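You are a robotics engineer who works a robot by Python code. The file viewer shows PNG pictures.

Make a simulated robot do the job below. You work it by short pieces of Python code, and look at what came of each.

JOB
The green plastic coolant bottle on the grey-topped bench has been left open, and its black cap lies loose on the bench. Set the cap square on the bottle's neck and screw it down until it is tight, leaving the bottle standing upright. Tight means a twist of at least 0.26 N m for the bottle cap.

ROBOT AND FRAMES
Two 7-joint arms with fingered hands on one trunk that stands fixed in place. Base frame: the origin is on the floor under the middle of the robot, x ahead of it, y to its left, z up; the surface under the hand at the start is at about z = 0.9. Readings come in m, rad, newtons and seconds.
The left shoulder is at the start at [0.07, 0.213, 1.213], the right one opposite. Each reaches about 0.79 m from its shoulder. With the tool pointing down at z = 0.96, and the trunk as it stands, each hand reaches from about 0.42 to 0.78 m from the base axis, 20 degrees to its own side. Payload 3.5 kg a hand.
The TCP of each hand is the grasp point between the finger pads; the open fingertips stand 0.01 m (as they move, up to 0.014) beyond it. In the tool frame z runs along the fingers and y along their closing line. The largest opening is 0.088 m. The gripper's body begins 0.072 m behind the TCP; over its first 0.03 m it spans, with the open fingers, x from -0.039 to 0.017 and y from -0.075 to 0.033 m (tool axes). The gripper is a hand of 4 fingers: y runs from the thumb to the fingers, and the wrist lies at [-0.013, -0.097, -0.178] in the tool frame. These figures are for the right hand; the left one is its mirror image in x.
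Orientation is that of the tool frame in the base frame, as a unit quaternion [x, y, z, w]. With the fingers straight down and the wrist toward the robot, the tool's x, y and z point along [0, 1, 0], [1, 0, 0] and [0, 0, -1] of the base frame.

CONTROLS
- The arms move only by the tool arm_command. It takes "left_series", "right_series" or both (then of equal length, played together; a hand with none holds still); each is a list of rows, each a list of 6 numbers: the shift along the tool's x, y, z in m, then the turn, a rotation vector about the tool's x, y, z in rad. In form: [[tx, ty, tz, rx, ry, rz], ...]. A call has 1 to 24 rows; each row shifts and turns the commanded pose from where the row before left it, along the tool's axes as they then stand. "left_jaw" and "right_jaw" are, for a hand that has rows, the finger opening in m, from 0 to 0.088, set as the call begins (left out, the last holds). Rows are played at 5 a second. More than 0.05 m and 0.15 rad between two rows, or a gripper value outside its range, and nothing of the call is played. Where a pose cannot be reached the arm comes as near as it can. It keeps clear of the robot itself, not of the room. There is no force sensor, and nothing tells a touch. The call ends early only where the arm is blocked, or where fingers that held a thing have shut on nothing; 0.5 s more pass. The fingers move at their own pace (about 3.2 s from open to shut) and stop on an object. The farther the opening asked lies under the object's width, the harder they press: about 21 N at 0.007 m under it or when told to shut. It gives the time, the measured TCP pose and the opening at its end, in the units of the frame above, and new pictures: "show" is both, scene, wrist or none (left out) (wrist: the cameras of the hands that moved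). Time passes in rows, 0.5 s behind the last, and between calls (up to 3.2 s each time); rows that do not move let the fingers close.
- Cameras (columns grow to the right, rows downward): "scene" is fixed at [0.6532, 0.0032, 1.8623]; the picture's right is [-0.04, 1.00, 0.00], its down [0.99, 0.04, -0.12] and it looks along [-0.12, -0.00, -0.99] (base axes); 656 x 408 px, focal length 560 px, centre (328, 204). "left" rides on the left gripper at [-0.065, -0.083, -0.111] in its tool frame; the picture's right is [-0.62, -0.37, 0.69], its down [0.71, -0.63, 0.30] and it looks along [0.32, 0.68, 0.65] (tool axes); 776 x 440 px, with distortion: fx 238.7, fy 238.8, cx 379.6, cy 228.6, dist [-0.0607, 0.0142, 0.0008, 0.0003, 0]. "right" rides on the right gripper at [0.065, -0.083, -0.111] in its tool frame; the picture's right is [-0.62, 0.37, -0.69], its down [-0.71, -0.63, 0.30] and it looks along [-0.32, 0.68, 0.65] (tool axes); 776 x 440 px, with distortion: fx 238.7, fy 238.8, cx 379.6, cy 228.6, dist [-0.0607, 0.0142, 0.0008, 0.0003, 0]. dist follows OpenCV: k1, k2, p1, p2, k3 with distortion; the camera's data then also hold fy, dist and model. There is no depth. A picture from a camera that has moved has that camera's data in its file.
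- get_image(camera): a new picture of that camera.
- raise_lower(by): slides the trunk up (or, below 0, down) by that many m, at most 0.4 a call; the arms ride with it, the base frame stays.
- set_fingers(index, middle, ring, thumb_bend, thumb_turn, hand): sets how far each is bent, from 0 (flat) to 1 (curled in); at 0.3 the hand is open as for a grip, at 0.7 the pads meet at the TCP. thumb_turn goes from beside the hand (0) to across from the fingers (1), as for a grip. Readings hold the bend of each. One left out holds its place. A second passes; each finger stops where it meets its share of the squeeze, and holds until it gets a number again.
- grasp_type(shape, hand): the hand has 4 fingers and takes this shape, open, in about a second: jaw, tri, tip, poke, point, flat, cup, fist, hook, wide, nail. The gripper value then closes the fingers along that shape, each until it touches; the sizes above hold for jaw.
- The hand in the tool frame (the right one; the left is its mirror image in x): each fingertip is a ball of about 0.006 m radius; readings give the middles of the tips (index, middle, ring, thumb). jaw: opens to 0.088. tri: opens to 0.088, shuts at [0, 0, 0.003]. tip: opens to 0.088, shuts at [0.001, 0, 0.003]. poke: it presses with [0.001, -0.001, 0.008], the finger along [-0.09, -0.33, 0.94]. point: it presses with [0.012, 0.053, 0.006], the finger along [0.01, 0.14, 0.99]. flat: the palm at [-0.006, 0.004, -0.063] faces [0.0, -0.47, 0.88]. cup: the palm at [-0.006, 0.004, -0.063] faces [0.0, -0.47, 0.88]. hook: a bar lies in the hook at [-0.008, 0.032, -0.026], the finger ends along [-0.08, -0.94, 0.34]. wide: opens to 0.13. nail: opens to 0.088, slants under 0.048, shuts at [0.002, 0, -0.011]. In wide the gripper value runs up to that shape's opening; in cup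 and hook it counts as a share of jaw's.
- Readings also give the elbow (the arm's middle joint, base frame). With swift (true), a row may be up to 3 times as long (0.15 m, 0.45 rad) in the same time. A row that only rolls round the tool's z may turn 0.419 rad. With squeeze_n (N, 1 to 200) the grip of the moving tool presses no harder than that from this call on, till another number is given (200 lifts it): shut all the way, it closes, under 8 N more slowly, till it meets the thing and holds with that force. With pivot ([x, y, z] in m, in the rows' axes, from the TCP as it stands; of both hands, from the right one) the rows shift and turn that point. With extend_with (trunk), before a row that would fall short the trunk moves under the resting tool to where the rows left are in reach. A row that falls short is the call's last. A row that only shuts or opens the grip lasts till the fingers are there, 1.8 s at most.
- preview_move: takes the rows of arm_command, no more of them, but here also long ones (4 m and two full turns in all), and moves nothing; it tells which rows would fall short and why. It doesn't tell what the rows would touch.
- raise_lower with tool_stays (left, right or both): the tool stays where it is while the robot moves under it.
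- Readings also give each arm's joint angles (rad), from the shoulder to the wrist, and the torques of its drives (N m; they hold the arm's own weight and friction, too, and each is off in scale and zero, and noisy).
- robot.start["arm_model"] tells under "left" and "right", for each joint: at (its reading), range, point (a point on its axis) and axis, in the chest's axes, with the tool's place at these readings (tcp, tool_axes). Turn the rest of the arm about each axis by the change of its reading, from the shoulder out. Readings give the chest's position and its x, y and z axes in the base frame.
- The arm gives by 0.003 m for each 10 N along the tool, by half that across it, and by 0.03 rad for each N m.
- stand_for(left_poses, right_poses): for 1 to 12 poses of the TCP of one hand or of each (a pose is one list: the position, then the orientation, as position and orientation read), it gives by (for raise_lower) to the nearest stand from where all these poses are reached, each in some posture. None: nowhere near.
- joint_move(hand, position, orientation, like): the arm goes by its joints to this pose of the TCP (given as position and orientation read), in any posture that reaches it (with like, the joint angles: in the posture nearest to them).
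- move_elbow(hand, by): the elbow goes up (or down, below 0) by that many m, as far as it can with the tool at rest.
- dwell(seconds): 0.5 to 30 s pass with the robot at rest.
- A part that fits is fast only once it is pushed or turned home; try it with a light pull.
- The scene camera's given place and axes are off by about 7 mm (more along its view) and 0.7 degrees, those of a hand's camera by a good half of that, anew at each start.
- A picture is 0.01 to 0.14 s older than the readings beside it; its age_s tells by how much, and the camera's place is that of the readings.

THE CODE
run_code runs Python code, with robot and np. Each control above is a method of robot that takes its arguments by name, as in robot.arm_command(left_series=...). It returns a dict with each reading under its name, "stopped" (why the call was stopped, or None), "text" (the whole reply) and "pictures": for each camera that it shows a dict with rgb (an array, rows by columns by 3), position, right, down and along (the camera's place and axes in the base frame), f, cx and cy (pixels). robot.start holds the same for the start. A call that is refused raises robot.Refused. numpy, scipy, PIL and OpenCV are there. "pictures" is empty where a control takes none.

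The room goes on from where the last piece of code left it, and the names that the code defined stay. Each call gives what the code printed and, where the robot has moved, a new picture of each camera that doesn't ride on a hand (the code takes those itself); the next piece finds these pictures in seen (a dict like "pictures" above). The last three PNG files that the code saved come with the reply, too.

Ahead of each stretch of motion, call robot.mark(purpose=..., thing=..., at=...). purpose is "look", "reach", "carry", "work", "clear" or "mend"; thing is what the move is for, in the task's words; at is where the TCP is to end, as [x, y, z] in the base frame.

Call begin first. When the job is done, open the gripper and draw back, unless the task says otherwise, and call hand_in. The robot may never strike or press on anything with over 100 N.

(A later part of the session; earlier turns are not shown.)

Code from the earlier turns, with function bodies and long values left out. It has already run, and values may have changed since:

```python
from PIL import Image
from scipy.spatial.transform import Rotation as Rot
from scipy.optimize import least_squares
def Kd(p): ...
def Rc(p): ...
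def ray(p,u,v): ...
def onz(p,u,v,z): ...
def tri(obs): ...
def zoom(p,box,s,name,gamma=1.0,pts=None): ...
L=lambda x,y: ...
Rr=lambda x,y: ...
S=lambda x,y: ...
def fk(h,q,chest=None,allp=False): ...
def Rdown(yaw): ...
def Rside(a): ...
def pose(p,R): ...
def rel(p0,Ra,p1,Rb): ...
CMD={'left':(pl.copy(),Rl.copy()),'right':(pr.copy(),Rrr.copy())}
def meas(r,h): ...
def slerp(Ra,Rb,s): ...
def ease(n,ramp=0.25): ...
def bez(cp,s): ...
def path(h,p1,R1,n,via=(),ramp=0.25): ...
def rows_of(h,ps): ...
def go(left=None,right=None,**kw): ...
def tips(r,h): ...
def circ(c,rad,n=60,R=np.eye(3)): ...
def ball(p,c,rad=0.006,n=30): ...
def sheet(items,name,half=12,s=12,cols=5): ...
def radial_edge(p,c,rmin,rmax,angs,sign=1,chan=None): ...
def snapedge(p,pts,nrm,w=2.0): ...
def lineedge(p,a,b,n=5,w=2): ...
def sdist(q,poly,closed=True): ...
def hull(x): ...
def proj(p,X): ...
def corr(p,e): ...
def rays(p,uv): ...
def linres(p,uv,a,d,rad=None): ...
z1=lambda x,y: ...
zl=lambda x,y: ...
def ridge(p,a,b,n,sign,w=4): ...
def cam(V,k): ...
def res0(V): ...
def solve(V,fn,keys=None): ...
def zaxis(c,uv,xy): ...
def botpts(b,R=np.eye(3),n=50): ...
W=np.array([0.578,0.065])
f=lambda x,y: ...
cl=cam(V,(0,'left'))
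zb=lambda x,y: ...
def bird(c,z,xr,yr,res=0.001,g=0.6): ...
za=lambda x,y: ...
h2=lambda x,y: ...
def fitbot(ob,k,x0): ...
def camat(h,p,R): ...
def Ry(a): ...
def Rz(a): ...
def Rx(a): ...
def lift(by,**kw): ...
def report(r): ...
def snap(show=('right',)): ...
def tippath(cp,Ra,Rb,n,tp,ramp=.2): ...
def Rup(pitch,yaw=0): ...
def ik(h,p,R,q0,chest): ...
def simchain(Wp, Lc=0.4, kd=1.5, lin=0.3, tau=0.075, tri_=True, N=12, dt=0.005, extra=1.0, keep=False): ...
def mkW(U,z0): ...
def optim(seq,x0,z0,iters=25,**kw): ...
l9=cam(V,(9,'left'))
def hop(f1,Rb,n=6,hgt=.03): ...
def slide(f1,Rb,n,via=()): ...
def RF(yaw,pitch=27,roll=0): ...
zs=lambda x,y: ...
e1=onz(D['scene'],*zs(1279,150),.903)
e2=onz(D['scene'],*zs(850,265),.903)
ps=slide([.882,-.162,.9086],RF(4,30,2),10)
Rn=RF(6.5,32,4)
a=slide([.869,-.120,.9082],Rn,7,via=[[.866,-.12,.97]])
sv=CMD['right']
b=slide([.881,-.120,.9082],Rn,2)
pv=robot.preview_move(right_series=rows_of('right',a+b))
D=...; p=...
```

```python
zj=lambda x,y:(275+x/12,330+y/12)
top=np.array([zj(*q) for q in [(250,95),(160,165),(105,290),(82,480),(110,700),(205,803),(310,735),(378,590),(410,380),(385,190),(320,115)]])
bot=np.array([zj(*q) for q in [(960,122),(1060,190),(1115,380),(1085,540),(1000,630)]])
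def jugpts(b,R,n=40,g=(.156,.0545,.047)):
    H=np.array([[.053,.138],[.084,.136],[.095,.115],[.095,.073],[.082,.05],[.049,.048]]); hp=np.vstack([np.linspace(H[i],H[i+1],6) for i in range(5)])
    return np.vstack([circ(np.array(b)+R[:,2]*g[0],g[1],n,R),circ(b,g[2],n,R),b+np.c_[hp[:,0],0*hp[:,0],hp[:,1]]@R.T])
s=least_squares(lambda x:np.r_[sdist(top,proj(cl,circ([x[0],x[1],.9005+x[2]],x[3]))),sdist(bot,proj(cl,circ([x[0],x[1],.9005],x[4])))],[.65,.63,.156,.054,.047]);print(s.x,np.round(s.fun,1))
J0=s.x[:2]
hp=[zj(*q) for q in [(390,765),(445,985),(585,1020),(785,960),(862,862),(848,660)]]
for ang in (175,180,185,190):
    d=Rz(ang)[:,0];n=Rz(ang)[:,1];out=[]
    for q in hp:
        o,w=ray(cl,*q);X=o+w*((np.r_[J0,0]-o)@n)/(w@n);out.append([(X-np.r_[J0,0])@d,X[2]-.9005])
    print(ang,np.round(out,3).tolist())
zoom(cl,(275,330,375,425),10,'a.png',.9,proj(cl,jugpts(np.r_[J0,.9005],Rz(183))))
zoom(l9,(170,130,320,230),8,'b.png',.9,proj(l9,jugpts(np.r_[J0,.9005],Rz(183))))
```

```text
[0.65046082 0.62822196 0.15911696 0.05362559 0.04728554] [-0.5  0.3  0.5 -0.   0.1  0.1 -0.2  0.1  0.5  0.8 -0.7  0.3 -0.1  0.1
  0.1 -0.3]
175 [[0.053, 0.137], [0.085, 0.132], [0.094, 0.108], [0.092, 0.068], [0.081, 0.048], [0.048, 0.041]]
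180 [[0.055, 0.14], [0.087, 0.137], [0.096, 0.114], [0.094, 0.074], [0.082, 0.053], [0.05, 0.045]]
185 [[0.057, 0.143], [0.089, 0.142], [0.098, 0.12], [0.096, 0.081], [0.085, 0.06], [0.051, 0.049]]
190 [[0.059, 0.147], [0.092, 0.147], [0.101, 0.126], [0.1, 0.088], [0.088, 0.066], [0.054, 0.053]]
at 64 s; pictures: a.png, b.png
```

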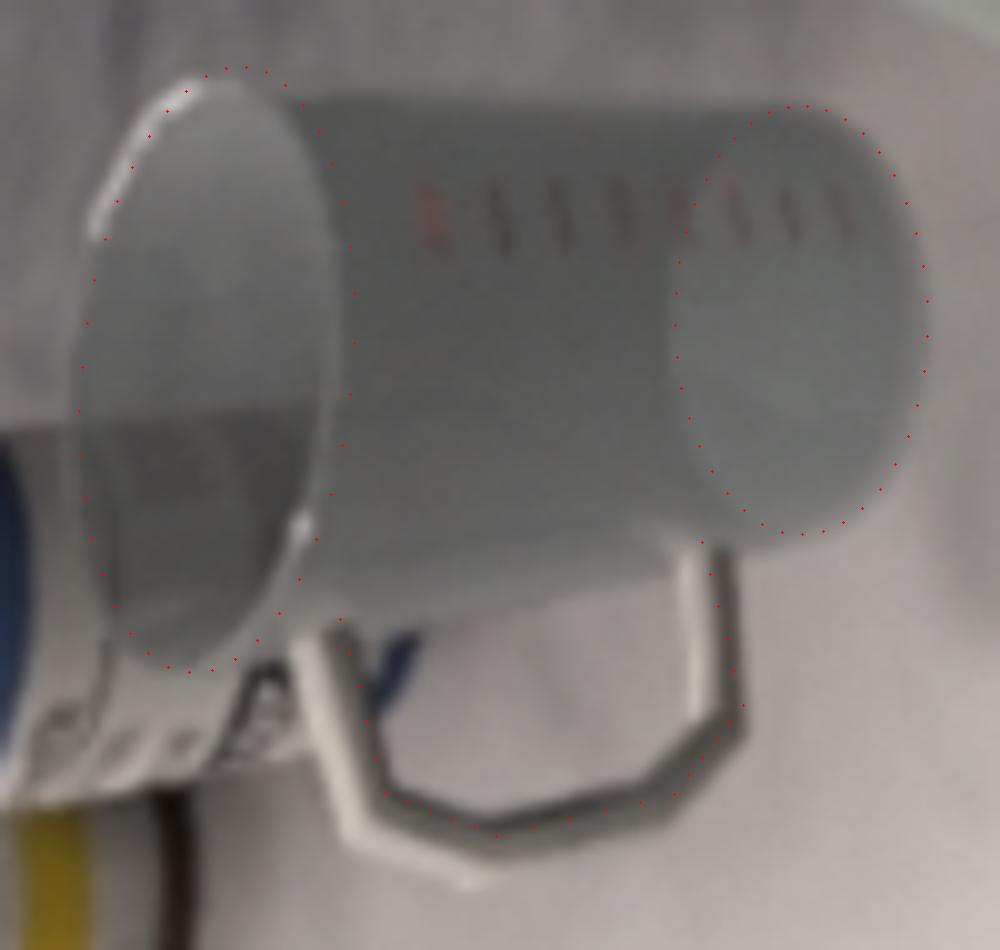

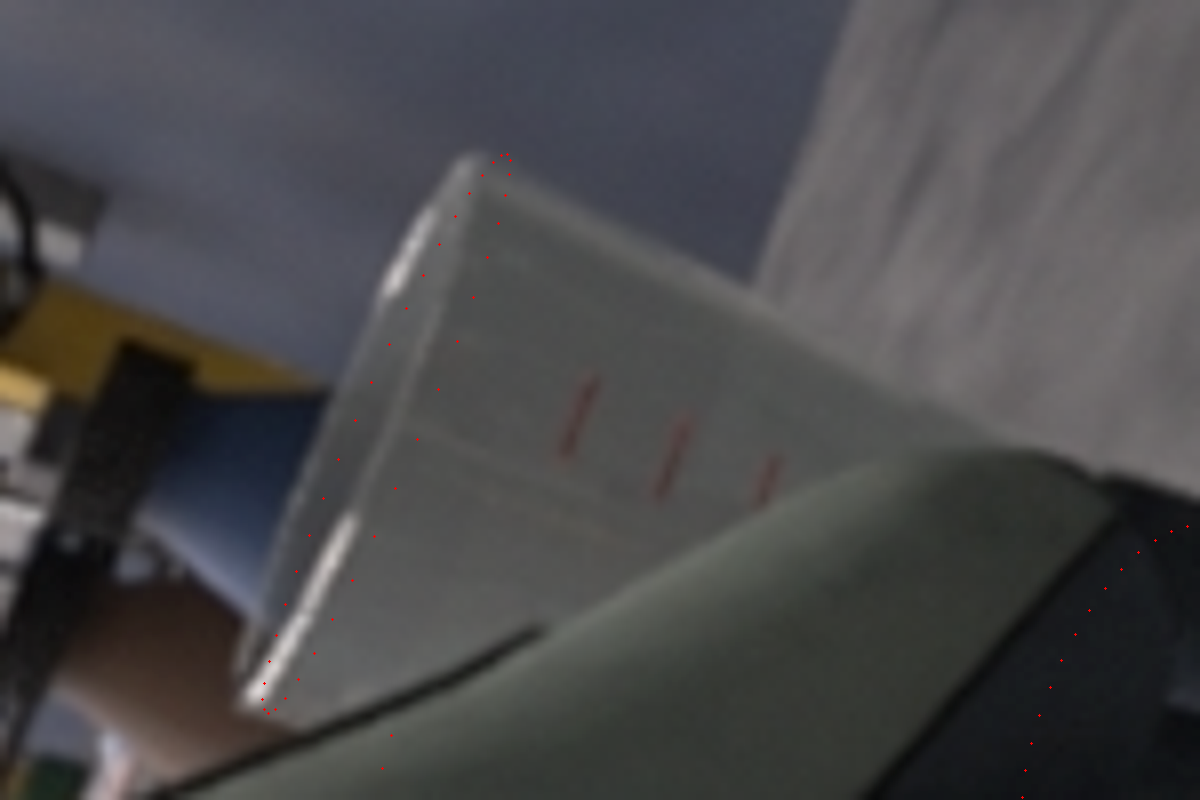

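```python
SHOW=['left','right']
J0=np.array([.650,.627]); JH=.160
HANDLE=np.array([[.054,.141],[.087,.139],[.096,.116],[.095,.077],[.083,.055],[.049,.047]])
def jugpts(b,R,n=40):
    hp=np.vstack([np.linspace(HANDLE[i],HANDLE[i+1],6) for i in range(5)])
    return np.vstack([circ(np.array(b)+R[:,2]*JH,.0537,n,R),circ(b,.047,n,R),b+np.c_[hp[:,0],0*hp[:,0],hp[:,1]]@R.T])
RJ0=Rz(182); bJ0=np.r_[J0,.9005]
RgJ=RF(37,19); pgJ=bJ0+Rz(217)[:,0]*.052+[0,0,JH-.020]-RgJ[:,0]*0.002
robot.mark(purpose='mend',thing='clear jug, to fetch the black cap',at=pgJ.tolist())
r=lift(0.19)
robot.grasp_type(shape='jaw',hand='left')
pL=path('left',pgJ+[0,0,.055],RgJ,11,via=[pgJ+[0,0,.14]])
pR=path('right',[.62,-.45,1.22],RF(15,30),11)
pv=robot.preview_move(left_series=rows_of('left',pL),right_series=rows_of('right',pR));print(pv['text'])
if 'every row is in reach' in pv['text']:
    r=go(pL,pR,left_jaw=.036)
    D=snap(); zoom(D['left'],(0,0,776,440),2,'left.png',.8,proj(D['left'],jugpts(bJ0,RJ0)))
```

```text
t 67.0 stopped None chest [0.004, 0.0006, 1.2131]
left [0.5591 0.3397 1.1672] err mm [0. 0. 0.] rot [-0.0016 -0.0037  0.0017] w 0.0273 bend [0.57, 0.57, 0.95, 0.58, 1.0]
   tips [[-0.0076, 0.02, 0.0039], [0.0089, 0.0206, 0.0027], [0.0211, -0.0054, -0.0472], [-0.0005, -0.0209, 0.0029]]
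   q [2.58, 0.473, 0.553, 1.569, 1.178, -0.202, 0.007] tau [11.35, -4.01, 4.07, -4.6, 0.02, 0.33, 0.04]
right [ 0.7204 -0.2002  1.2781] err mm [0. 0. 0.] rot [-0.0009  0.0032 -0.0018] w 0.13 bend [0.25, 0.25, 0.25, 0.06, 0.01]
   tips [[0.006, 0.0551, -0.0004], [-0.0101, 0.0579, 0.0019], [-0.0229, 0.057, -0.0023], [0.0892, -0.0362, -0.0736]]
   q [2.555, 0.215, 0.33, 1.377, 0.264, 0.082, -0.274] tau [13.75, -0.49, 2.77, -5.7, -0.18, 0.66, 0.05]
every row is in reach
left fingertips at the last pose, as now bent (base frame): [[0.65, 0.618, 1.111], [0.642, 0.63, 1.11], [0.633, 0.641, 1.111], [0.572, 0.566, 1.079]]
right fingertips at the last pose, as now bent (base frame): [[0.663, -0.432, 1.249], [0.67, -0.447, 1.249], [0.671, -0.46, 1.252], [0.529, -0.381, 1.267]]
t 70.9 stopped None chest [0.0032, -0.0002, 1.2131]
left [0.6099 0.5932 1.0961] err mm [ 0.2 -0.9  0.6] rot [-0.0043 -0.0053 -0.0007] w 0.0352 bend [0.54, 0.54, 0.53, 0.54, 1.0]
   tips [[-0.0046, 0.0242, 0.0033], [0.0092, 0.0246, 0.003], [0.0235, 0.0248, -0.0003], [-0.0002, -0.0238, 0.0021]]
   q [2.409, 0.876, 0.22, 1.236, 0.499, 0.124, -0.569] tau [10.19, -8.57, 4.91, -4.55, -0.73, 0.44, 0.15]
right [ 0.6172 -0.4502  1.2217] err mm [-2.8 -0.2  1.7] rot [-0.001  -0.0045 -0.0038] w 0.13 bend [0.25, 0.25, 0.25, 0.06, 0.01]
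   tips [[0.006, 0.0551, -0.0004], [-0.0101, 0.0579, 0.0019], [-0.0229, 0.057, -0.0023], [0.0892, -0.0362, -0.0736]]
   q [2.749, 0.833, -0.101, 1.353, -0.269, -0.394, -0.862] tau [9.0, -9.25, 5.13, -4.6, -0.82, 0.41, 0.1]
at 71 s; pictures: scene, right.png, left.png
```

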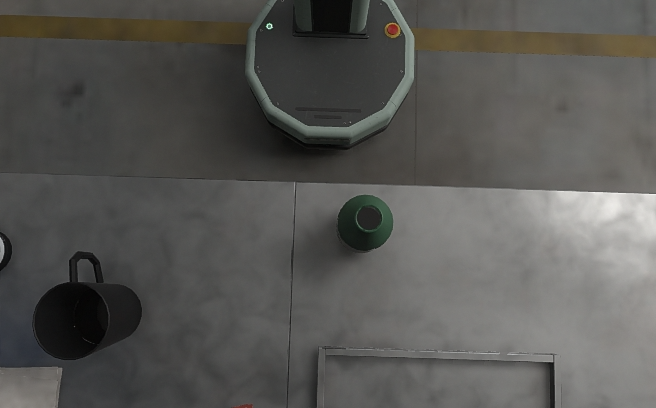

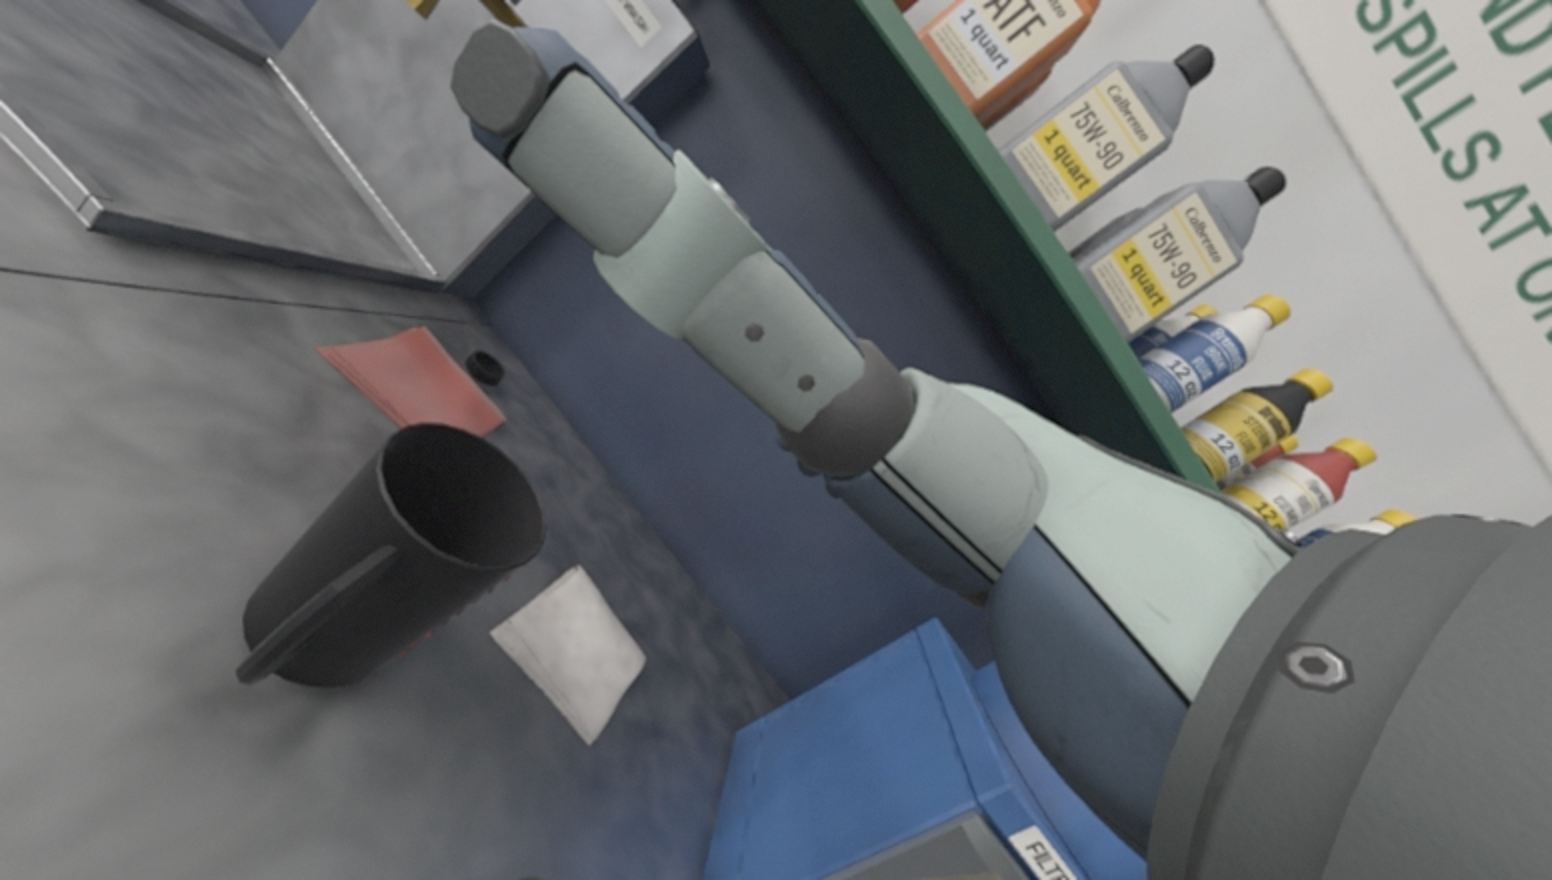

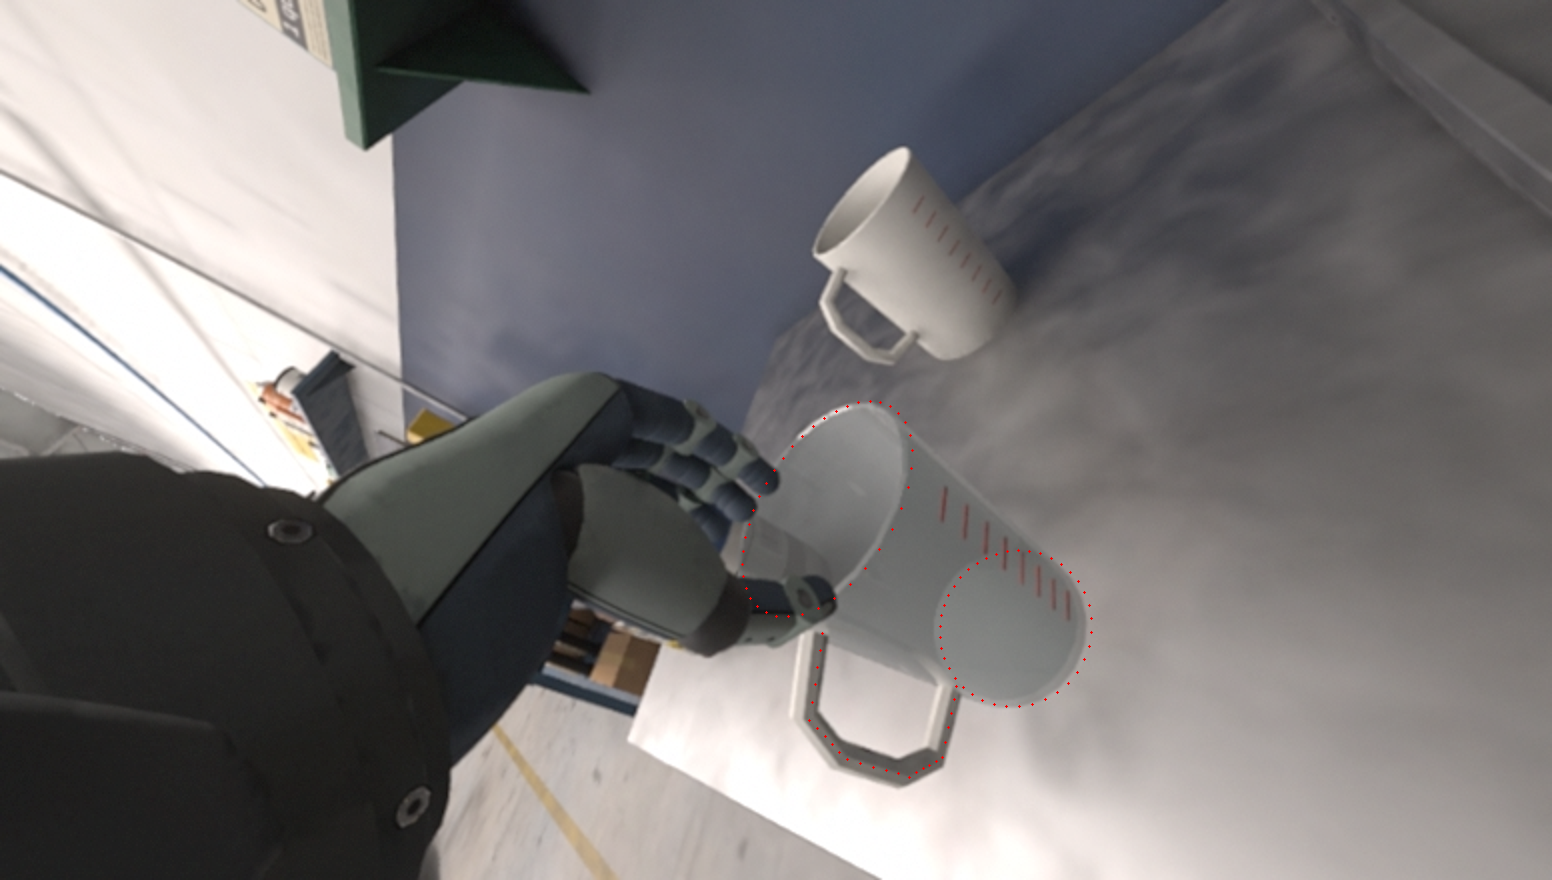

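```python
SHOW=['left']
def Rlie(gam,theta):
    # axis toward +y (turned by gam), handle at theta from vertical (negative: toward the robot)
    M=np.array([[0,0,1],[1,0,0],[0,1,0.]]).T   # x_j=up, y_j=+X, z_j=+Y
    return Rz(gam)@Rx(2.4)@Ry(theta)@M
def blie(xy,R): return np.r_[xy,.9005+.051]-R[:,2]*.096
HJ=(RJ0.T@(pgJ-bJ0),RJ0.T@RgJ)
def handJ(b,R): return (b+R@HJ[0],R@HJ[1])
RL=Rlie(8,-121); bL=blie([.578,-.187],RL)
wp=[handJ(bJ0,RJ0),handJ(bJ0+[0,0,.05],RJ0),handJ(np.array([.73,.3,1.0]),Rz(172)),handJ(np.array([.73,.03,1.01]),Rz(160)),handJ(np.array([.62,-.17,.96]),Rz(160)),handJ(bL+[0,0,.01],RL),handJ(bL,RL),handJ(bL+RL[:,2]*.035,RL)]
for a,b in wp: print(np.round(a,3),'wrist',np.round(a+b@[.013,-.097,-.178],3),'cam',np.round(a+b@[-.065,-.083,-.111],3),'back',np.round(a+b@[.01,.03,-.07],3),np.round(a+b@[.01,-.005,-.115],3))
print(robot.preview_move(left_series=rows_of('left',wp))['text'])
```

```text
[0.61  0.594 1.04 ] wrist [0.482 0.514 1.177] cam [0.557 0.473 1.118] back [0.608 0.605 1.116] [0.57  0.577 1.148]
[0.61  0.594 1.09 ] wrist [0.482 0.514 1.227] cam [0.557 0.473 1.168] back [0.608 0.605 1.166] [0.57  0.577 1.198]
[0.685 0.275 1.14 ] wrist [0.545 0.218 1.277] cam [0.612 0.165 1.218] back [0.685 0.286 1.216] [0.642 0.264 1.247]
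[0.68  0.015 1.15 ] wrist [ 0.532 -0.012  1.287] cam [ 0.586 -0.078  1.228] back [0.683 0.026 1.226] [0.637 0.013 1.257]
[ 0.57  -0.185  1.1  ] wrist [ 0.422 -0.212  1.237] cam [ 0.476 -0.278  1.178] back [ 0.573 -0.174  1.176] [ 0.527 -0.187  1.207]
[ 0.521 -0.151  0.969] wrist [ 0.353 -0.036  0.972] cam [ 0.402 -0.092  1.045] back [ 0.515 -0.075  0.962] [ 0.463 -0.051  0.966]
[ 0.521 -0.151  0.959] wrist [ 0.353 -0.036  0.962] cam [ 0.402 -0.092  1.035] back [ 0.515 -0.075  0.952] [ 0.463 -0.051  0.956]
[ 0.516 -0.116  0.96 ] wrist [ 0.348 -0.002  0.964] cam [ 0.397 -0.057  1.036] back [ 0.51  -0.04   0.953] [ 0.459 -0.016  0.958]
left hand would fall short: row 5, 6 (row 5: the arm would meet the robot's body; short by 0.117 m and 0.0 rad; another posture of the arm reaches the last pose; with extend_with the robot looks for a place from which the rows are in reach)
left fingertips at the last pose, as now bent (base frame): [[0.538, -0.108, 0.965], [0.537, -0.108, 0.951], [0.536, -0.104, 0.938], [0.495, -0.129, 0.963]]
at 71 s; pictures: scene
```

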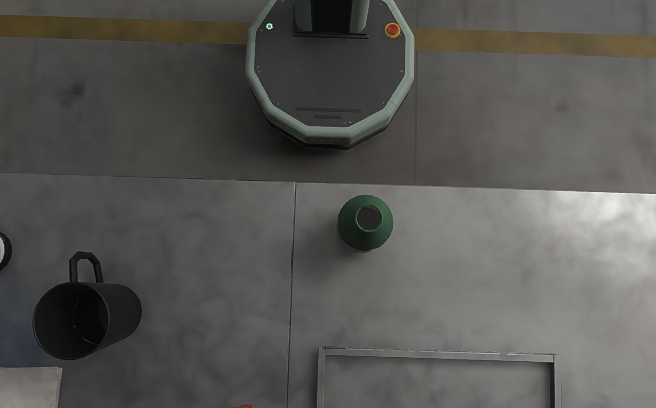

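```python
from scipy.interpolate import CubicSpline, PchipInterpolator
from scipy.spatial.transform import RotationSpline
def spline(h,wps,n,ramp=.15,wrot=.25):
    wps=[CMD[h]]+list(wps); P_=np.array([w[0] for w in wps]); Rs=Rot.from_matrix([w[1] for w in wps])
    d=np.r_[0,np.cumsum([max(np.linalg.norm(P_[i+1]-P_[i]),wrot*(Rs[i].inv()*Rs[i+1]).magnitude()) for i in range(len(wps)-1)])]
    fp=PchipInterpolator(d,P_); q=Rs.as_quat()
    for i in range(1,len(q)):
        if q[i]@q[i-1]<0:q[i]*=-1
    fq=PchipInterpolator(d,q)
    return [(fp(s*d[-1]),Rot.from_quat(fq(s*d[-1])).as_matrix()) for s in ease(n,ramp)]
def lim(h,ps):
    a=np.array(rows_of(h,ps)); return round(np.linalg.norm(a[:,:3],axis=1).max(),3),round(np.linalg.norm(a[:,3:],axis=1).max(),3)
def botclear(X,c=W):
    X=np.atleast_2d(X); rho=np.linalg.norm(X[:,:2]-c,axis=1); zz=np.linspace(.9,1.095,40); rr_=np.interp(zz,[.9,1.03,1.075,1.095],[.0425,.0425,.02,.02])
    return np.hypot(np.maximum(rho[:,None]-rr_,0),X[:,2:3]-zz).min()
def jugof(p,R): Rj=R@HJ[1].T; return p-Rj@HJ[0],Rj
w3=handJ(np.array([.735,.06,1.01]),Rz(150)); wL=handJ(bL,RL)
wp=[handJ(bJ0+[0,0,.05],RJ0),handJ(np.array([.72,.3,1.0]),Rz(168)),w3]
wq=[(np.array([.62,-.09,1.15]),slerp(w3[1],wL[1],.45)),(np.array([.54,-.145,1.06]),slerp(w3[1],wL[1],.85)),handJ(bL+[0,0,.02],RL)]
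sv=CMD['left']; CMD['left']=(pgJ,RgJ); A1=spline('left',wp,20); print(lim('left',A1)); CMD['left']=A1[-1]; A2=spline('left',wq,16);print(lim('left',A2)); CMD['left']=sv
print(robot.preview_move(left_series=rows_of('left',[(pgJ,RgJ)]+A1[4::5]+A2+[wL]))['text'])
print('jug-bottle',min(botclear(jugpts(*jugof(*x))) for x in A1+A2),'hand-bottle',min(botclear([a+b@t for t in ([.013,-.097,-.178],[-.065,-.083,-.111],[.04,.03,-.07],[.04,0,-.11])]) for a,b in A1+A2))
print('low',[round(jugpts(*jugof(*x))[:,2].min(),3) for x in A2])
print('black',min(np.linalg.norm(jugpts(*jugof(*x))[:,:2]-q,axis=1).min()-rr_ for x in A2 for q,rr_ in (([.737,-.351],.054),([.645,-.365],.01))))
```

```text
(np.float64(0.046), np.float64(0.055))
(np.float64(0.031), np.float64(0.127))
every row is in reach
left fingertips at the last pose, as now bent (base frame): [[0.543, -0.143, 0.964], [0.542, -0.142, 0.95], [0.541, -0.139, 0.936], [0.5, -0.164, 0.962]]
jug-bottle 0.04102469885438833 hand-bottle 0.09142782381966368
low [np.float64(1.009), np.float64(1.006), np.float64(1.003), np.float64(1.002), np.float64(1.003), np.float64(1.005), np.float64(1.01), np.float64(1.011), np.float64(1.005), np.float64(0.996), np.float64(0.985), np.float64(0.973), np.float64(0.959), np.float64(0.939), np.float64(0.926), np.float64(0.921)]
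black 0.061452657391885955
at 71 s; pictures: scene
```

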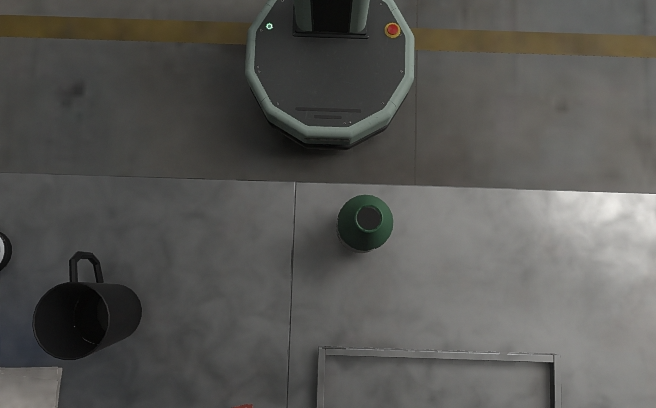

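```python
robot.mark(purpose='mend',thing='clear jug, to fetch the black cap',at=pgJ.tolist())
r=go(left=path('left',pgJ,RgJ,5))
r=go(left=[CMD['left']],left_jaw=0.0,squeeze_n=15)
A=snap(())
r=go(left=path('left',pgJ+[0,0,.025],RgJ,4))
D=snap(())
Image.fromarray(np.hstack([zoom(A['left'],(300,130,620,440),3,None,.8,proj(A['left'],jugpts(bJ0,RJ0))),zoom(D['left'],(300,130,620,440),3,None,.8,proj(D['left'],jugpts(*jugof(*meas(r,'left')))))])).save('a.png')
```

```text
t 72.1 stopped None chest [0.0036, -0.0001, 1.2136]
left [0.6092 0.5928 1.042 ] err mm [-0.5 -1.3  1.5] rot [-0.0043 -0.0053 -0.0007] w 0.0352 bend [0.54, 0.54, 0.53, 0.54, 1.0]
   tips [[-0.0046, 0.0242, 0.0033], [0.0092, 0.0246, 0.003], [0.0235, 0.0248, -0.0003], [-0.0002, -0.0238, 0.0021]]
   q [2.281, 0.915, 0.251, 1.25, 0.417, 0.211, -0.56] tau [11.16, -7.39, 4.6, -3.97, -0.8, 0.53, 0.12]
t 74.4 stopped None chest [0.0036, -0.0001, 1.2136]
left [0.6094 0.593  1.042 ] err mm [-0.3 -1.1  1.5] rot [-0.0031 -0.0037 -0.0012] w 0.0 bend [0.7, 0.71, 0.71, 0.68, 1.0]
   tips [[-0.0062, 0.004, 0.0032], [0.0091, 0.0014, 0.0034], [0.0231, 0.0033, -0.0006], [-0.0012, -0.0075, 0.0012]]
   q [2.279, 0.915, 0.253, 1.246, 0.417, 0.208, -0.56] tau [11.53, -7.81, 4.89, -4.46, -0.73, 0.53, 0.15]
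t 75.7 stopped None chest [0.0051, 0.0007, 1.2136]
left [0.6087 0.5939 1.0664] err mm [-1.  -0.2  0.9] rot [-0.0031 -0.0037 -0.0012] w 0.0 bend [0.7, 0.71, 0.71, 0.68, 1.0]
   tips [[-0.0047, 0.0034, 0.0024], [0.0097, 0.0008, 0.0032], [0.0231, 0.0033, -0.0006], [-0.0012, -0.0075, 0.0012]]
   q [2.339, 0.902, 0.244, 1.243, 0.459, 0.171, -0.569] tau [11.54, -8.4, 4.88, -4.73, -0.85, 0.72, 0.13]
at 76 s; pictures: scene, a.png
```

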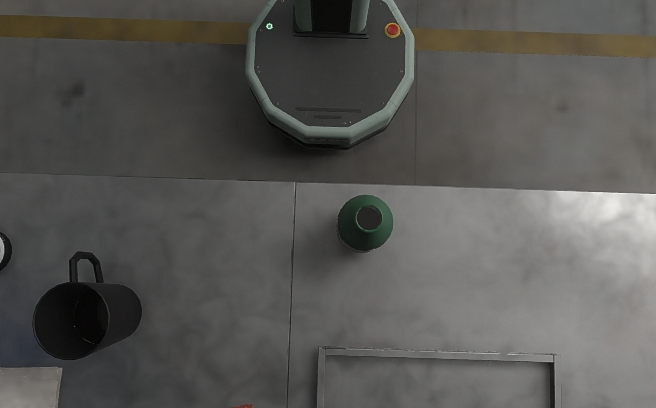

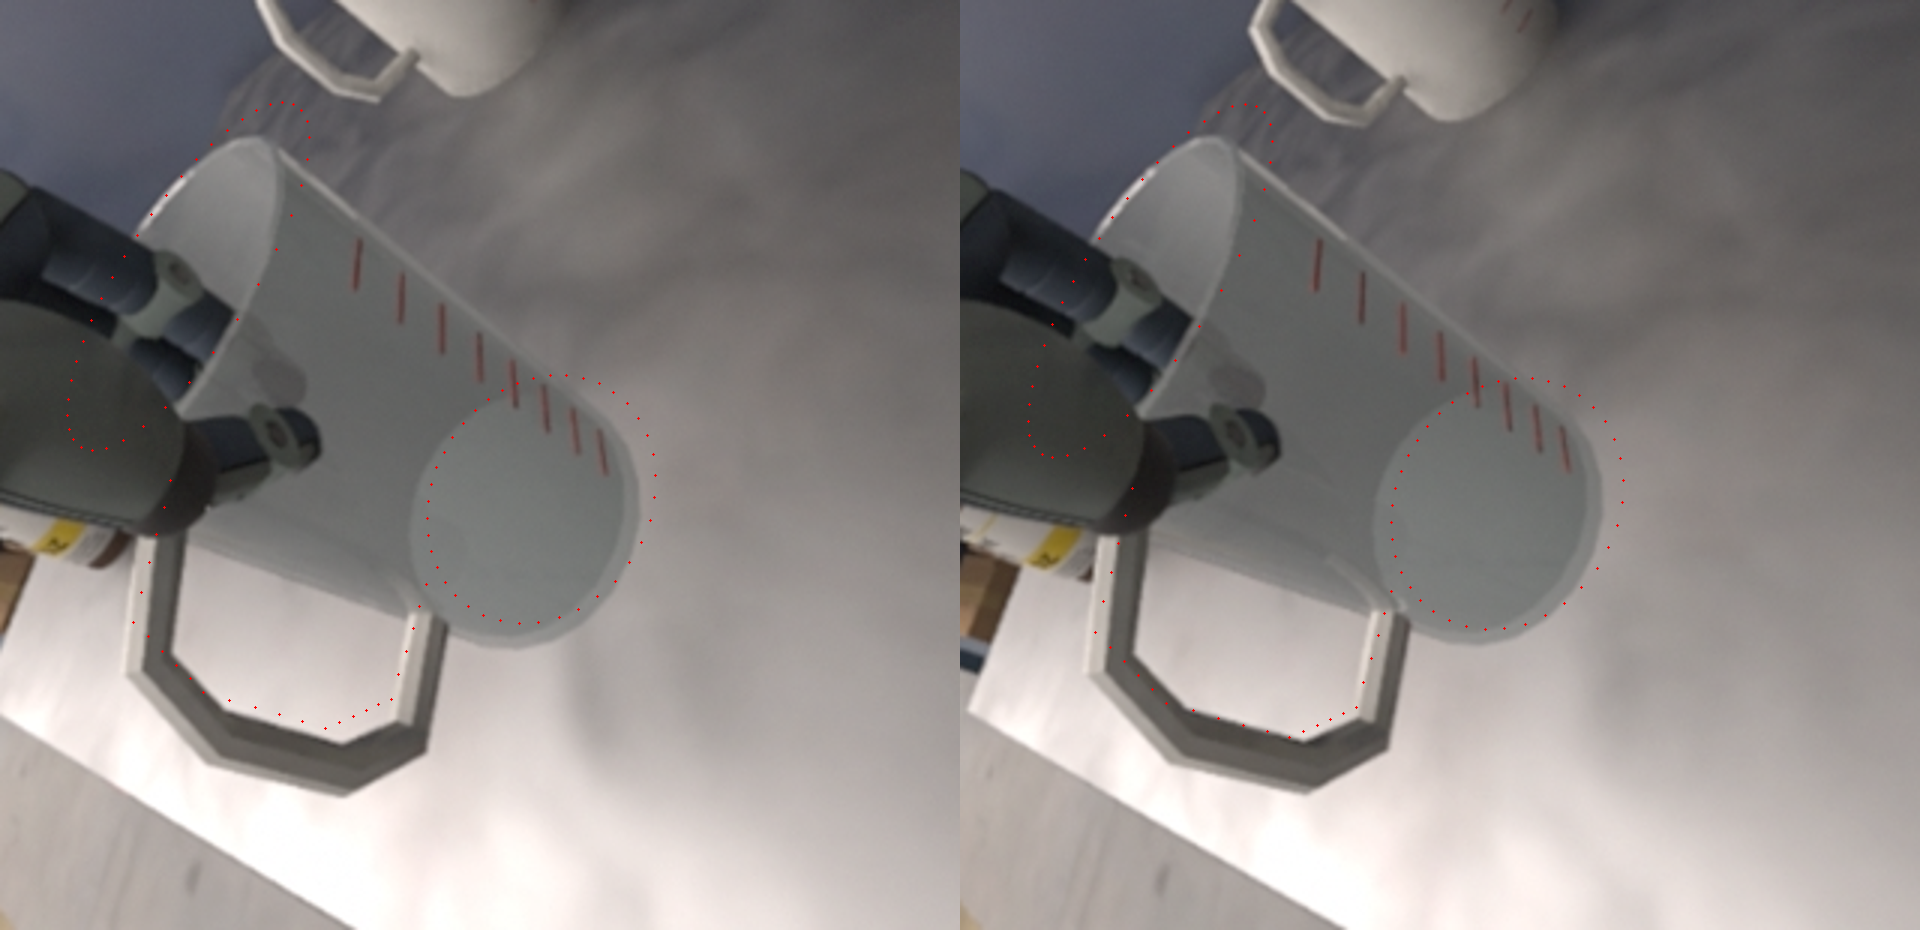

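```python
zq=lambda x,y:(300+(x-960)/3,130+y/3)
def fitjug(obs,b0,Rj0,prior=None):
    def f(x):
        R=Rot.from_rotvec(x[3:]).as_matrix()@Rj0;b=x[:3];o=[]
        for c,d in obs:
            if 'top' in d:o.append(sdist(np.array(d['top']),proj(c,circ(b+R[:,2]*JH,.0537,90,R))))
            if 'bot' in d:o.append(sdist(np.array(d['bot']),proj(c,circ(b,.047,90,R))))
            if 'sil' in d:o.append(sdist(np.array(d['sil']),hull(proj(c,jugpts(b,R,90)[:180]))))
            for i,uv in d.get('h',{}).items():o.append(.5*(proj(c,b+R@[HANDLE[i,0],0,HANDLE[i,1]])[0]-uv))
        if prior:o.append(prior(b,R))
        return np.concatenate(o)
    s=least_squares(f,np.r_[b0,0,0,0],x_scale=[.003]*3+[.03]*3); return s.x[:3],Rot.from_rotvec(s.x[3:]).as_matrix()@Rj0,s.fun
JOBS=dict(top=[zq(*q) for q in [(1100,215),(1140,177),(1185,145),(1222,137),(1243,180),(1228,260),(1190,330),(1150,400)]],bot=[zq(*q) for q in [(1590,445),(1602,500),(1590,560),(1545,620),(1480,645),(1430,635)]],h={1:zq(1112,664),2:zq(1182,735),3:zq(1306,767),4:zq(1375,733)})
p,R=meas(r,'left'); bj,Rj,ff=fitjug([(D['left'],JOBS)],*jugof(p,R));print(bj,Rot.from_matrix(Rj@RJ0.T).as_rotvec(degrees=True),np.round(ff,1))
HJ=(Rj.T@(p-bj),Rj.T@R); print(HJ[0])
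w3=handJ(np.array([.735,.06,1.01]),Rz(155)); wL=handJ(bL,RL)
A1=spline('left',[handJ(bJ0+[.005,-.02,.065],Rj),handJ(np.array([.72,.3,1.0]),Rz(172)),w3],20);print(lim('left',A1),min(botclear(jugpts(*jugof(*x))) for x in A1))
pv=robot.preview_move(left_series=rows_of('left',A1));print(pv['text'])
if 'every row is in reach' in pv['text']:
    robot.mark(purpose='mend',thing='clear jug, to fetch the black cap',at=wL[0].tolist())
    r=go(left=A1); D=snap(()); zoom(D['left'],(300,130,620,440),3,'a.png',.8,proj(D['left'],jugpts(*jugof(*meas(r,'left')))))
```

```text
[0.64414726 0.63271695 0.92745629] [-0.05834391 -1.34728245  9.06487487] [ 2.5  0.6 -0.8 -1.3 -0.1  1.1 -0.7  0.5  0.5  0.3  0.3  0.5  0.3  0.3
 -1.2  0.9  0.3  1.   1.   0.4 -0.3 -0. ]
[0.03900204 0.03180529 0.13977083]
(np.float64(0.037), np.float64(0.049)) 0.05557303926710168
every row is in reach
left fingertips at the last pose, as now bent (base frame): [[0.69, 0.044, 1.15], [0.687, 0.058, 1.149], [0.689, 0.071, 1.153], [0.679, 0.047, 1.147]]
t 80.9 stopped None chest [0.0034, -0.0017, 1.2122]
left [0.6845 0.0482 1.1508] err mm [-1.7  0.5  1. ] rot [-0.0029 -0.0005 -0.0069] w 0.0 bend [0.7, 0.71, 0.72, 0.68, 1.0]
   tips [[-0.005, 0.0038, 0.0028], [0.0097, 0.0008, 0.0032], [0.0229, 0.0021, -0.0009], [-0.0008, -0.0066, 0.0025]]
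   q [2.279, 0.017, 0.754, 1.283, 0.733, 0.042, -0.211] tau [14.87, 2.38, 3.67, -5.66, -0.31, 0.75, 0.13]
at 81 s; pictures: scene, a.png
```

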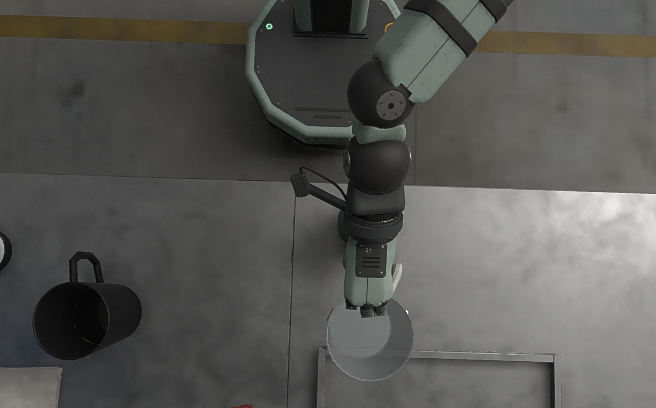

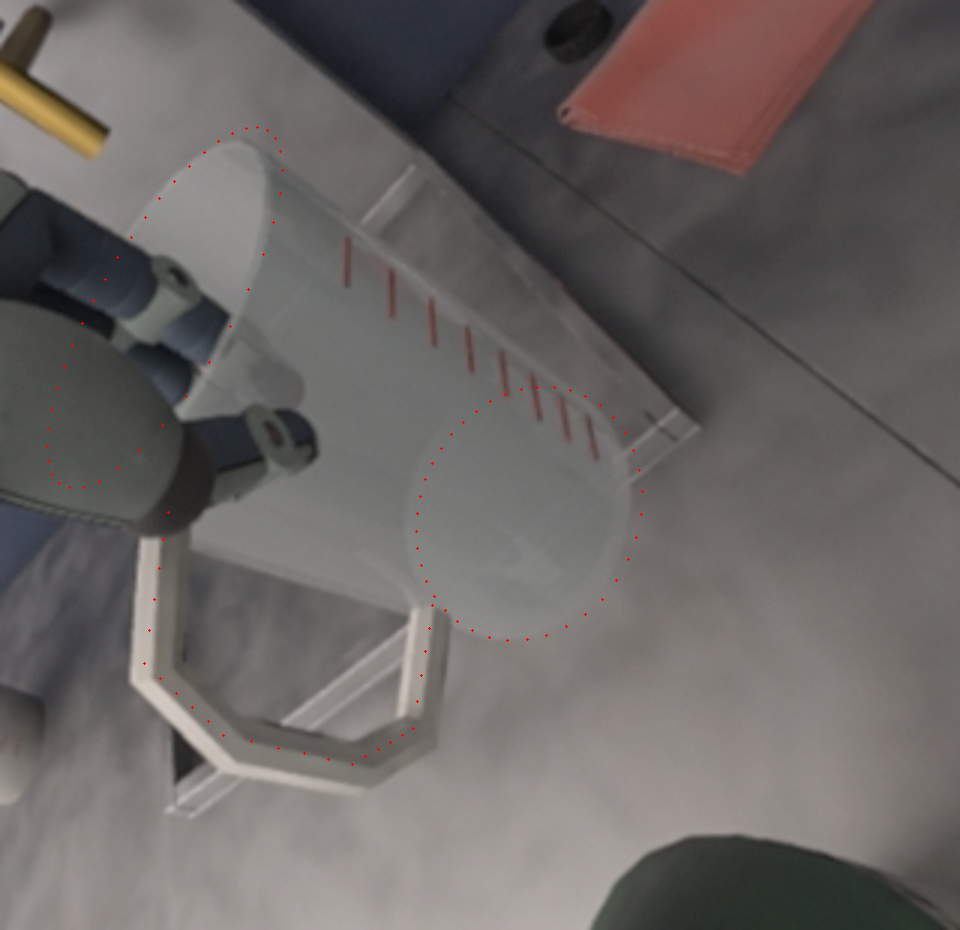

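```python
RL=Rlie(8,-118); bL=blie([.585,-.186],RL); wL=handJ(bL,RL)
wq=[(np.array([.635,-.09,1.14]),slerp(w3[1],wL[1],.42)),(np.array([.56,-.145,1.05]),slerp(w3[1],wL[1],.82)),handJ(bL+[0,0,.02],RL)]
A2=spline('left',wq,17);print(lim('left',A2),min(botclear(jugpts(*jugof(*x))) for x in A2),min(botclear([a+b@t for t in ([.013,-.097,-.178],[-.065,-.083,-.111],[.04,.03,-.07],[.04,0,-.11])]) for a,b in A2))
pv=robot.preview_move(left_series=rows_of('left',A2));print(pv['text'])
if 'every row is in reach' in pv['text']:
    r=go(left=A2); D=snap(()); jp=jugpts(*jugof(*meas(r,'left')))
    zoom(D['left'],(300,130,620,440),3,'a.png',.8,proj(D['left'],jp)); zoom(D['scene'],(120,150,300,290),7,'b.png',.8,proj(D['scene'],jp))
```

```text
(np.float64(0.028), np.float64(0.109)) 0.04182159608951936 0.07975187530918817
every row is in reach
left fingertips at the last pose, as now bent (base frame): [[0.535, -0.151, 0.989], [0.532, -0.152, 0.974], [0.532, -0.147, 0.961], [0.524, -0.155, 0.985]]
t 84.7 stopped None chest [0.0042, -0.0032, 1.2124]
left [ 0.5295 -0.1487  0.9865] err mm [-0.6  1.3  3.4] rot [-0.0006 -0.0026 -0.0023] w 0.0 bend [0.7, 0.71, 0.72, 0.69, 1.0]
   tips [[-0.006, 0.0041, 0.0033], [0.0097, 0.0008, 0.0032], [0.0229, 0.0021, -0.0009], [-0.0004, -0.007, 0.0027]]
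   q [1.735, -0.335, 0.367, 1.6, -0.511, 1.398, 0.695] tau [11.74, 1.32, 3.45, -2.61, -0.72, 0.53, 0.09]
at 85 s; pictures: scene, a.png, b.png
```

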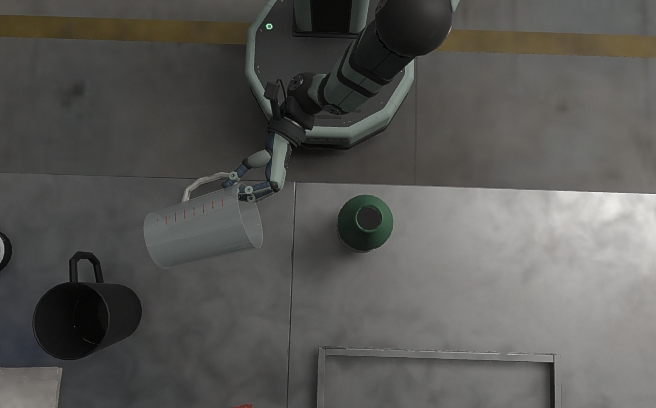

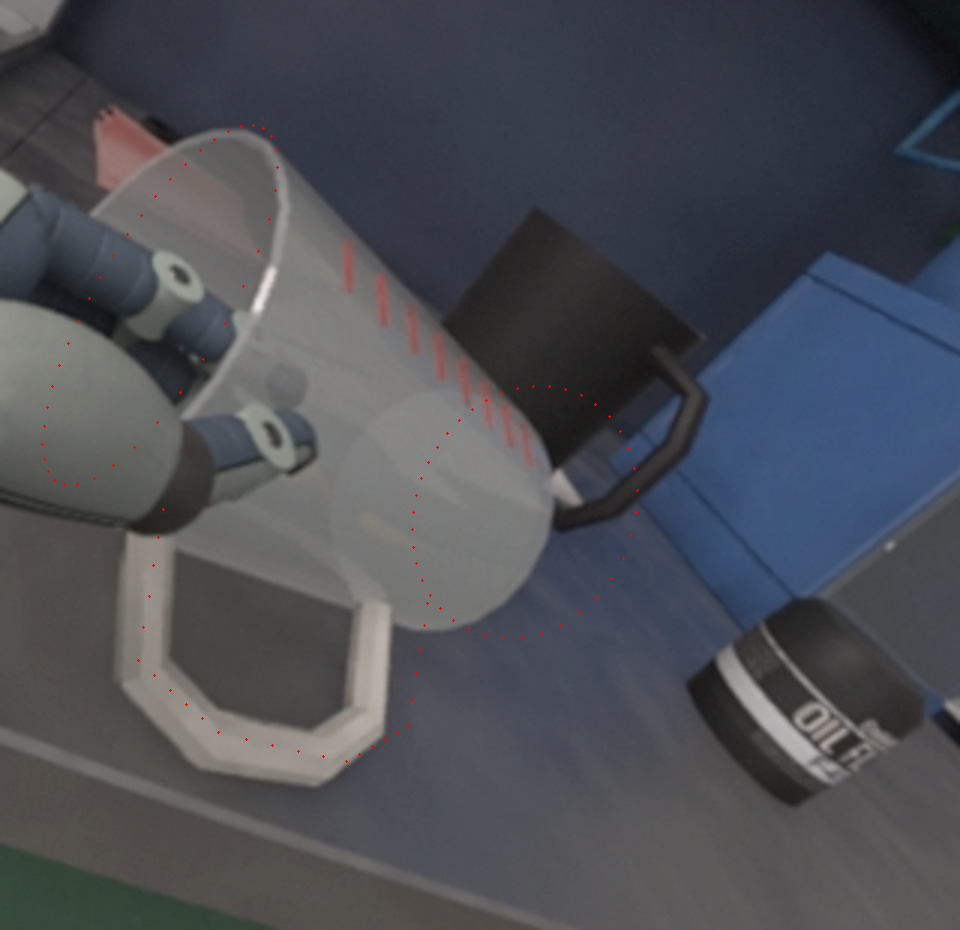

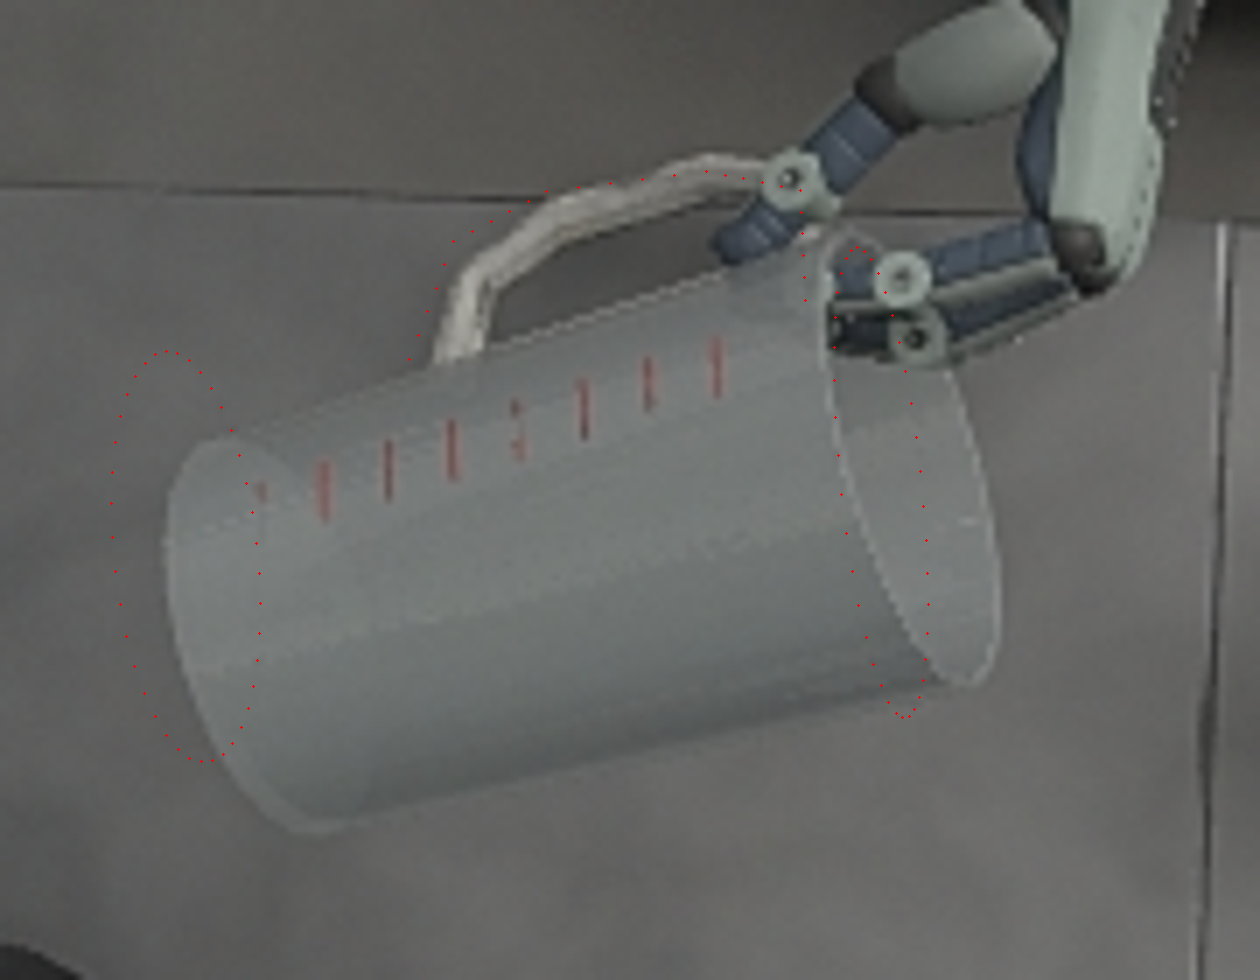

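```python
zq=lambda x,y:(300+x/3,130+y/3); zs=lambda x,y:(120+x/7,150+y/7)
oL=dict(top=[zq(*q) for q in [(95,210),(160,160),(235,128),(275,160),(286,220),(262,305),(215,380)]],bot=[zq(*q) for q in [(545,450),(554,510),(530,575),(480,618),(425,630)]],h={1:zq(142,672),2:zq(212,740),3:zq(315,757),4:zq(367,720)})
oS=dict(top=[zs(*q) for q in [(826,330),(850,480),(900,615),(970,686),(1001,600),(982,460),(950,370)]],bot=[zs(*q) for q in [(215,438),(172,490),(168,610),(205,740),(265,817),(320,834)]],h={2:zs(708,175),3:zs(565,218),4:zs(475,285)})
p,R=meas(r,'left'); bj,Rj,ff=fitjug([(D['left'],oL),(D['scene'],oS)],*jugof(p,R))
def jstate(b,R):
    z=R[:,2]; gam=np.degrees(np.arctan2(-z[0],z[1])); f_=Rz(gam)[:,0]
    return dict(loop=np.round(b+z*.096,4),gam=round(gam,1),tilt=round(np.degrees(np.arcsin(z[2])),1),theta=round(np.degrees(np.arctan2(R[:,0]@f_,R[2,0])),1),low=round(jugpts(b,R)[:80,2].min(),4))
print(jstate(bj,Rj),np.round(ff,1))
HJ0=HJ; HJ=(Rj.T@(p-bj),Rj.T@R); print(HJ[0])
RL=Rlie(8,-117); bL=blie([.580,-.186],RL); wL=handJ(bL,RL); print(wL[0],Rot.from_matrix(wL[1]@R.T).as_rotvec(degrees=True),[np.round(wL[0]+wL[1]@t,3) for t in ([.013,-.097,-.178],[.039,.02,-.06],[.04,0,-.11])])
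print(robot.preview_move(left_series=rows_of('left',[wL]))['text'])
```

```text
{'loop': array([ 0.5871, -0.1765,  0.9654]), 'gam': np.float64(16.0), 'tilt': np.float64(10.0), 'theta': np.float64(-115.0), 'low': np.float64(0.9025)} [ 0.5 -1.4  0.6 -1.   0.4  0.9 -0.1  0.3  0.5  0.6  0.5  0.7 -0.7  0.9
 -0.1  0.5  0.6  0.4 -0.3 -0.2 -1.2 -0.8 -0.5  0.1  1.   1.2  0.6 -0.1
 -0.4 -0.2  0.6  0.7  1.1  0.1 -0.5 -0.4 -0.4  0.2 -0.6]
[0.03733372 0.03251702 0.14163252]
[ 0.52616521 -0.14803388  0.96542407] [-7.0712832  -3.18832528 -8.18013743] [array([ 0.382, -0.01 ,  0.929]), array([ 0.53 , -0.088,  0.922]), array([ 0.496, -0.047,  0.915])]
every row is in reach
left fingertips at the last pose, as now bent (base frame): [[0.53, -0.149, 0.973], [0.529, -0.151, 0.957], [0.53, -0.148, 0.944], [0.52, -0.152, 0.966]]
at 85 s; pictures: scene
```

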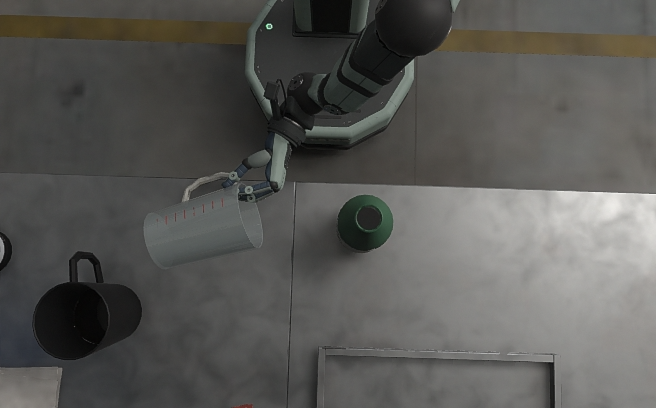

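```python
Rn=Rot.from_rotvec([-3,-2,-6],degrees=True).as_matrix()@CMD['left'][1]
r=go(left=path('left',wL[0]-[-.0006,.0013,.003],Rn,5))
D=snap(()); jp=jugpts(bL,RL)
zoom(D['left'],(300,130,620,440),3,'a.png',.8,proj(D['left'],jp)); zoom(D['scene'],(120,150,300,290),7,'b.png',.8,proj(D['scene'],jp))
```

```text
t 86.2 stopped None chest [0.0025, -0.0029, 1.2131]
left [ 0.5272 -0.1499  0.967 ] err mm [ 0.4 -0.6  4.6] rot [-0.0074 -0.0051  0.0004] w 0.0 bend [0.71, 0.71, 0.71, 0.69, 1.0]
   tips [[-0.0016, 0.0038, 0.0032], [0.0104, 0.0021, 0.0021], [0.0227, 0.0029, -0.0009], [0.0013, -0.0069, 0.002]]
   q [1.595, -0.415, 0.101, 1.419, -0.953, 1.368, 0.515] tau [8.93, -1.03, 1.21, -1.15, -0.22, -0.43, -0.06]
at 86 s; pictures: scene, a.png, b.png
```

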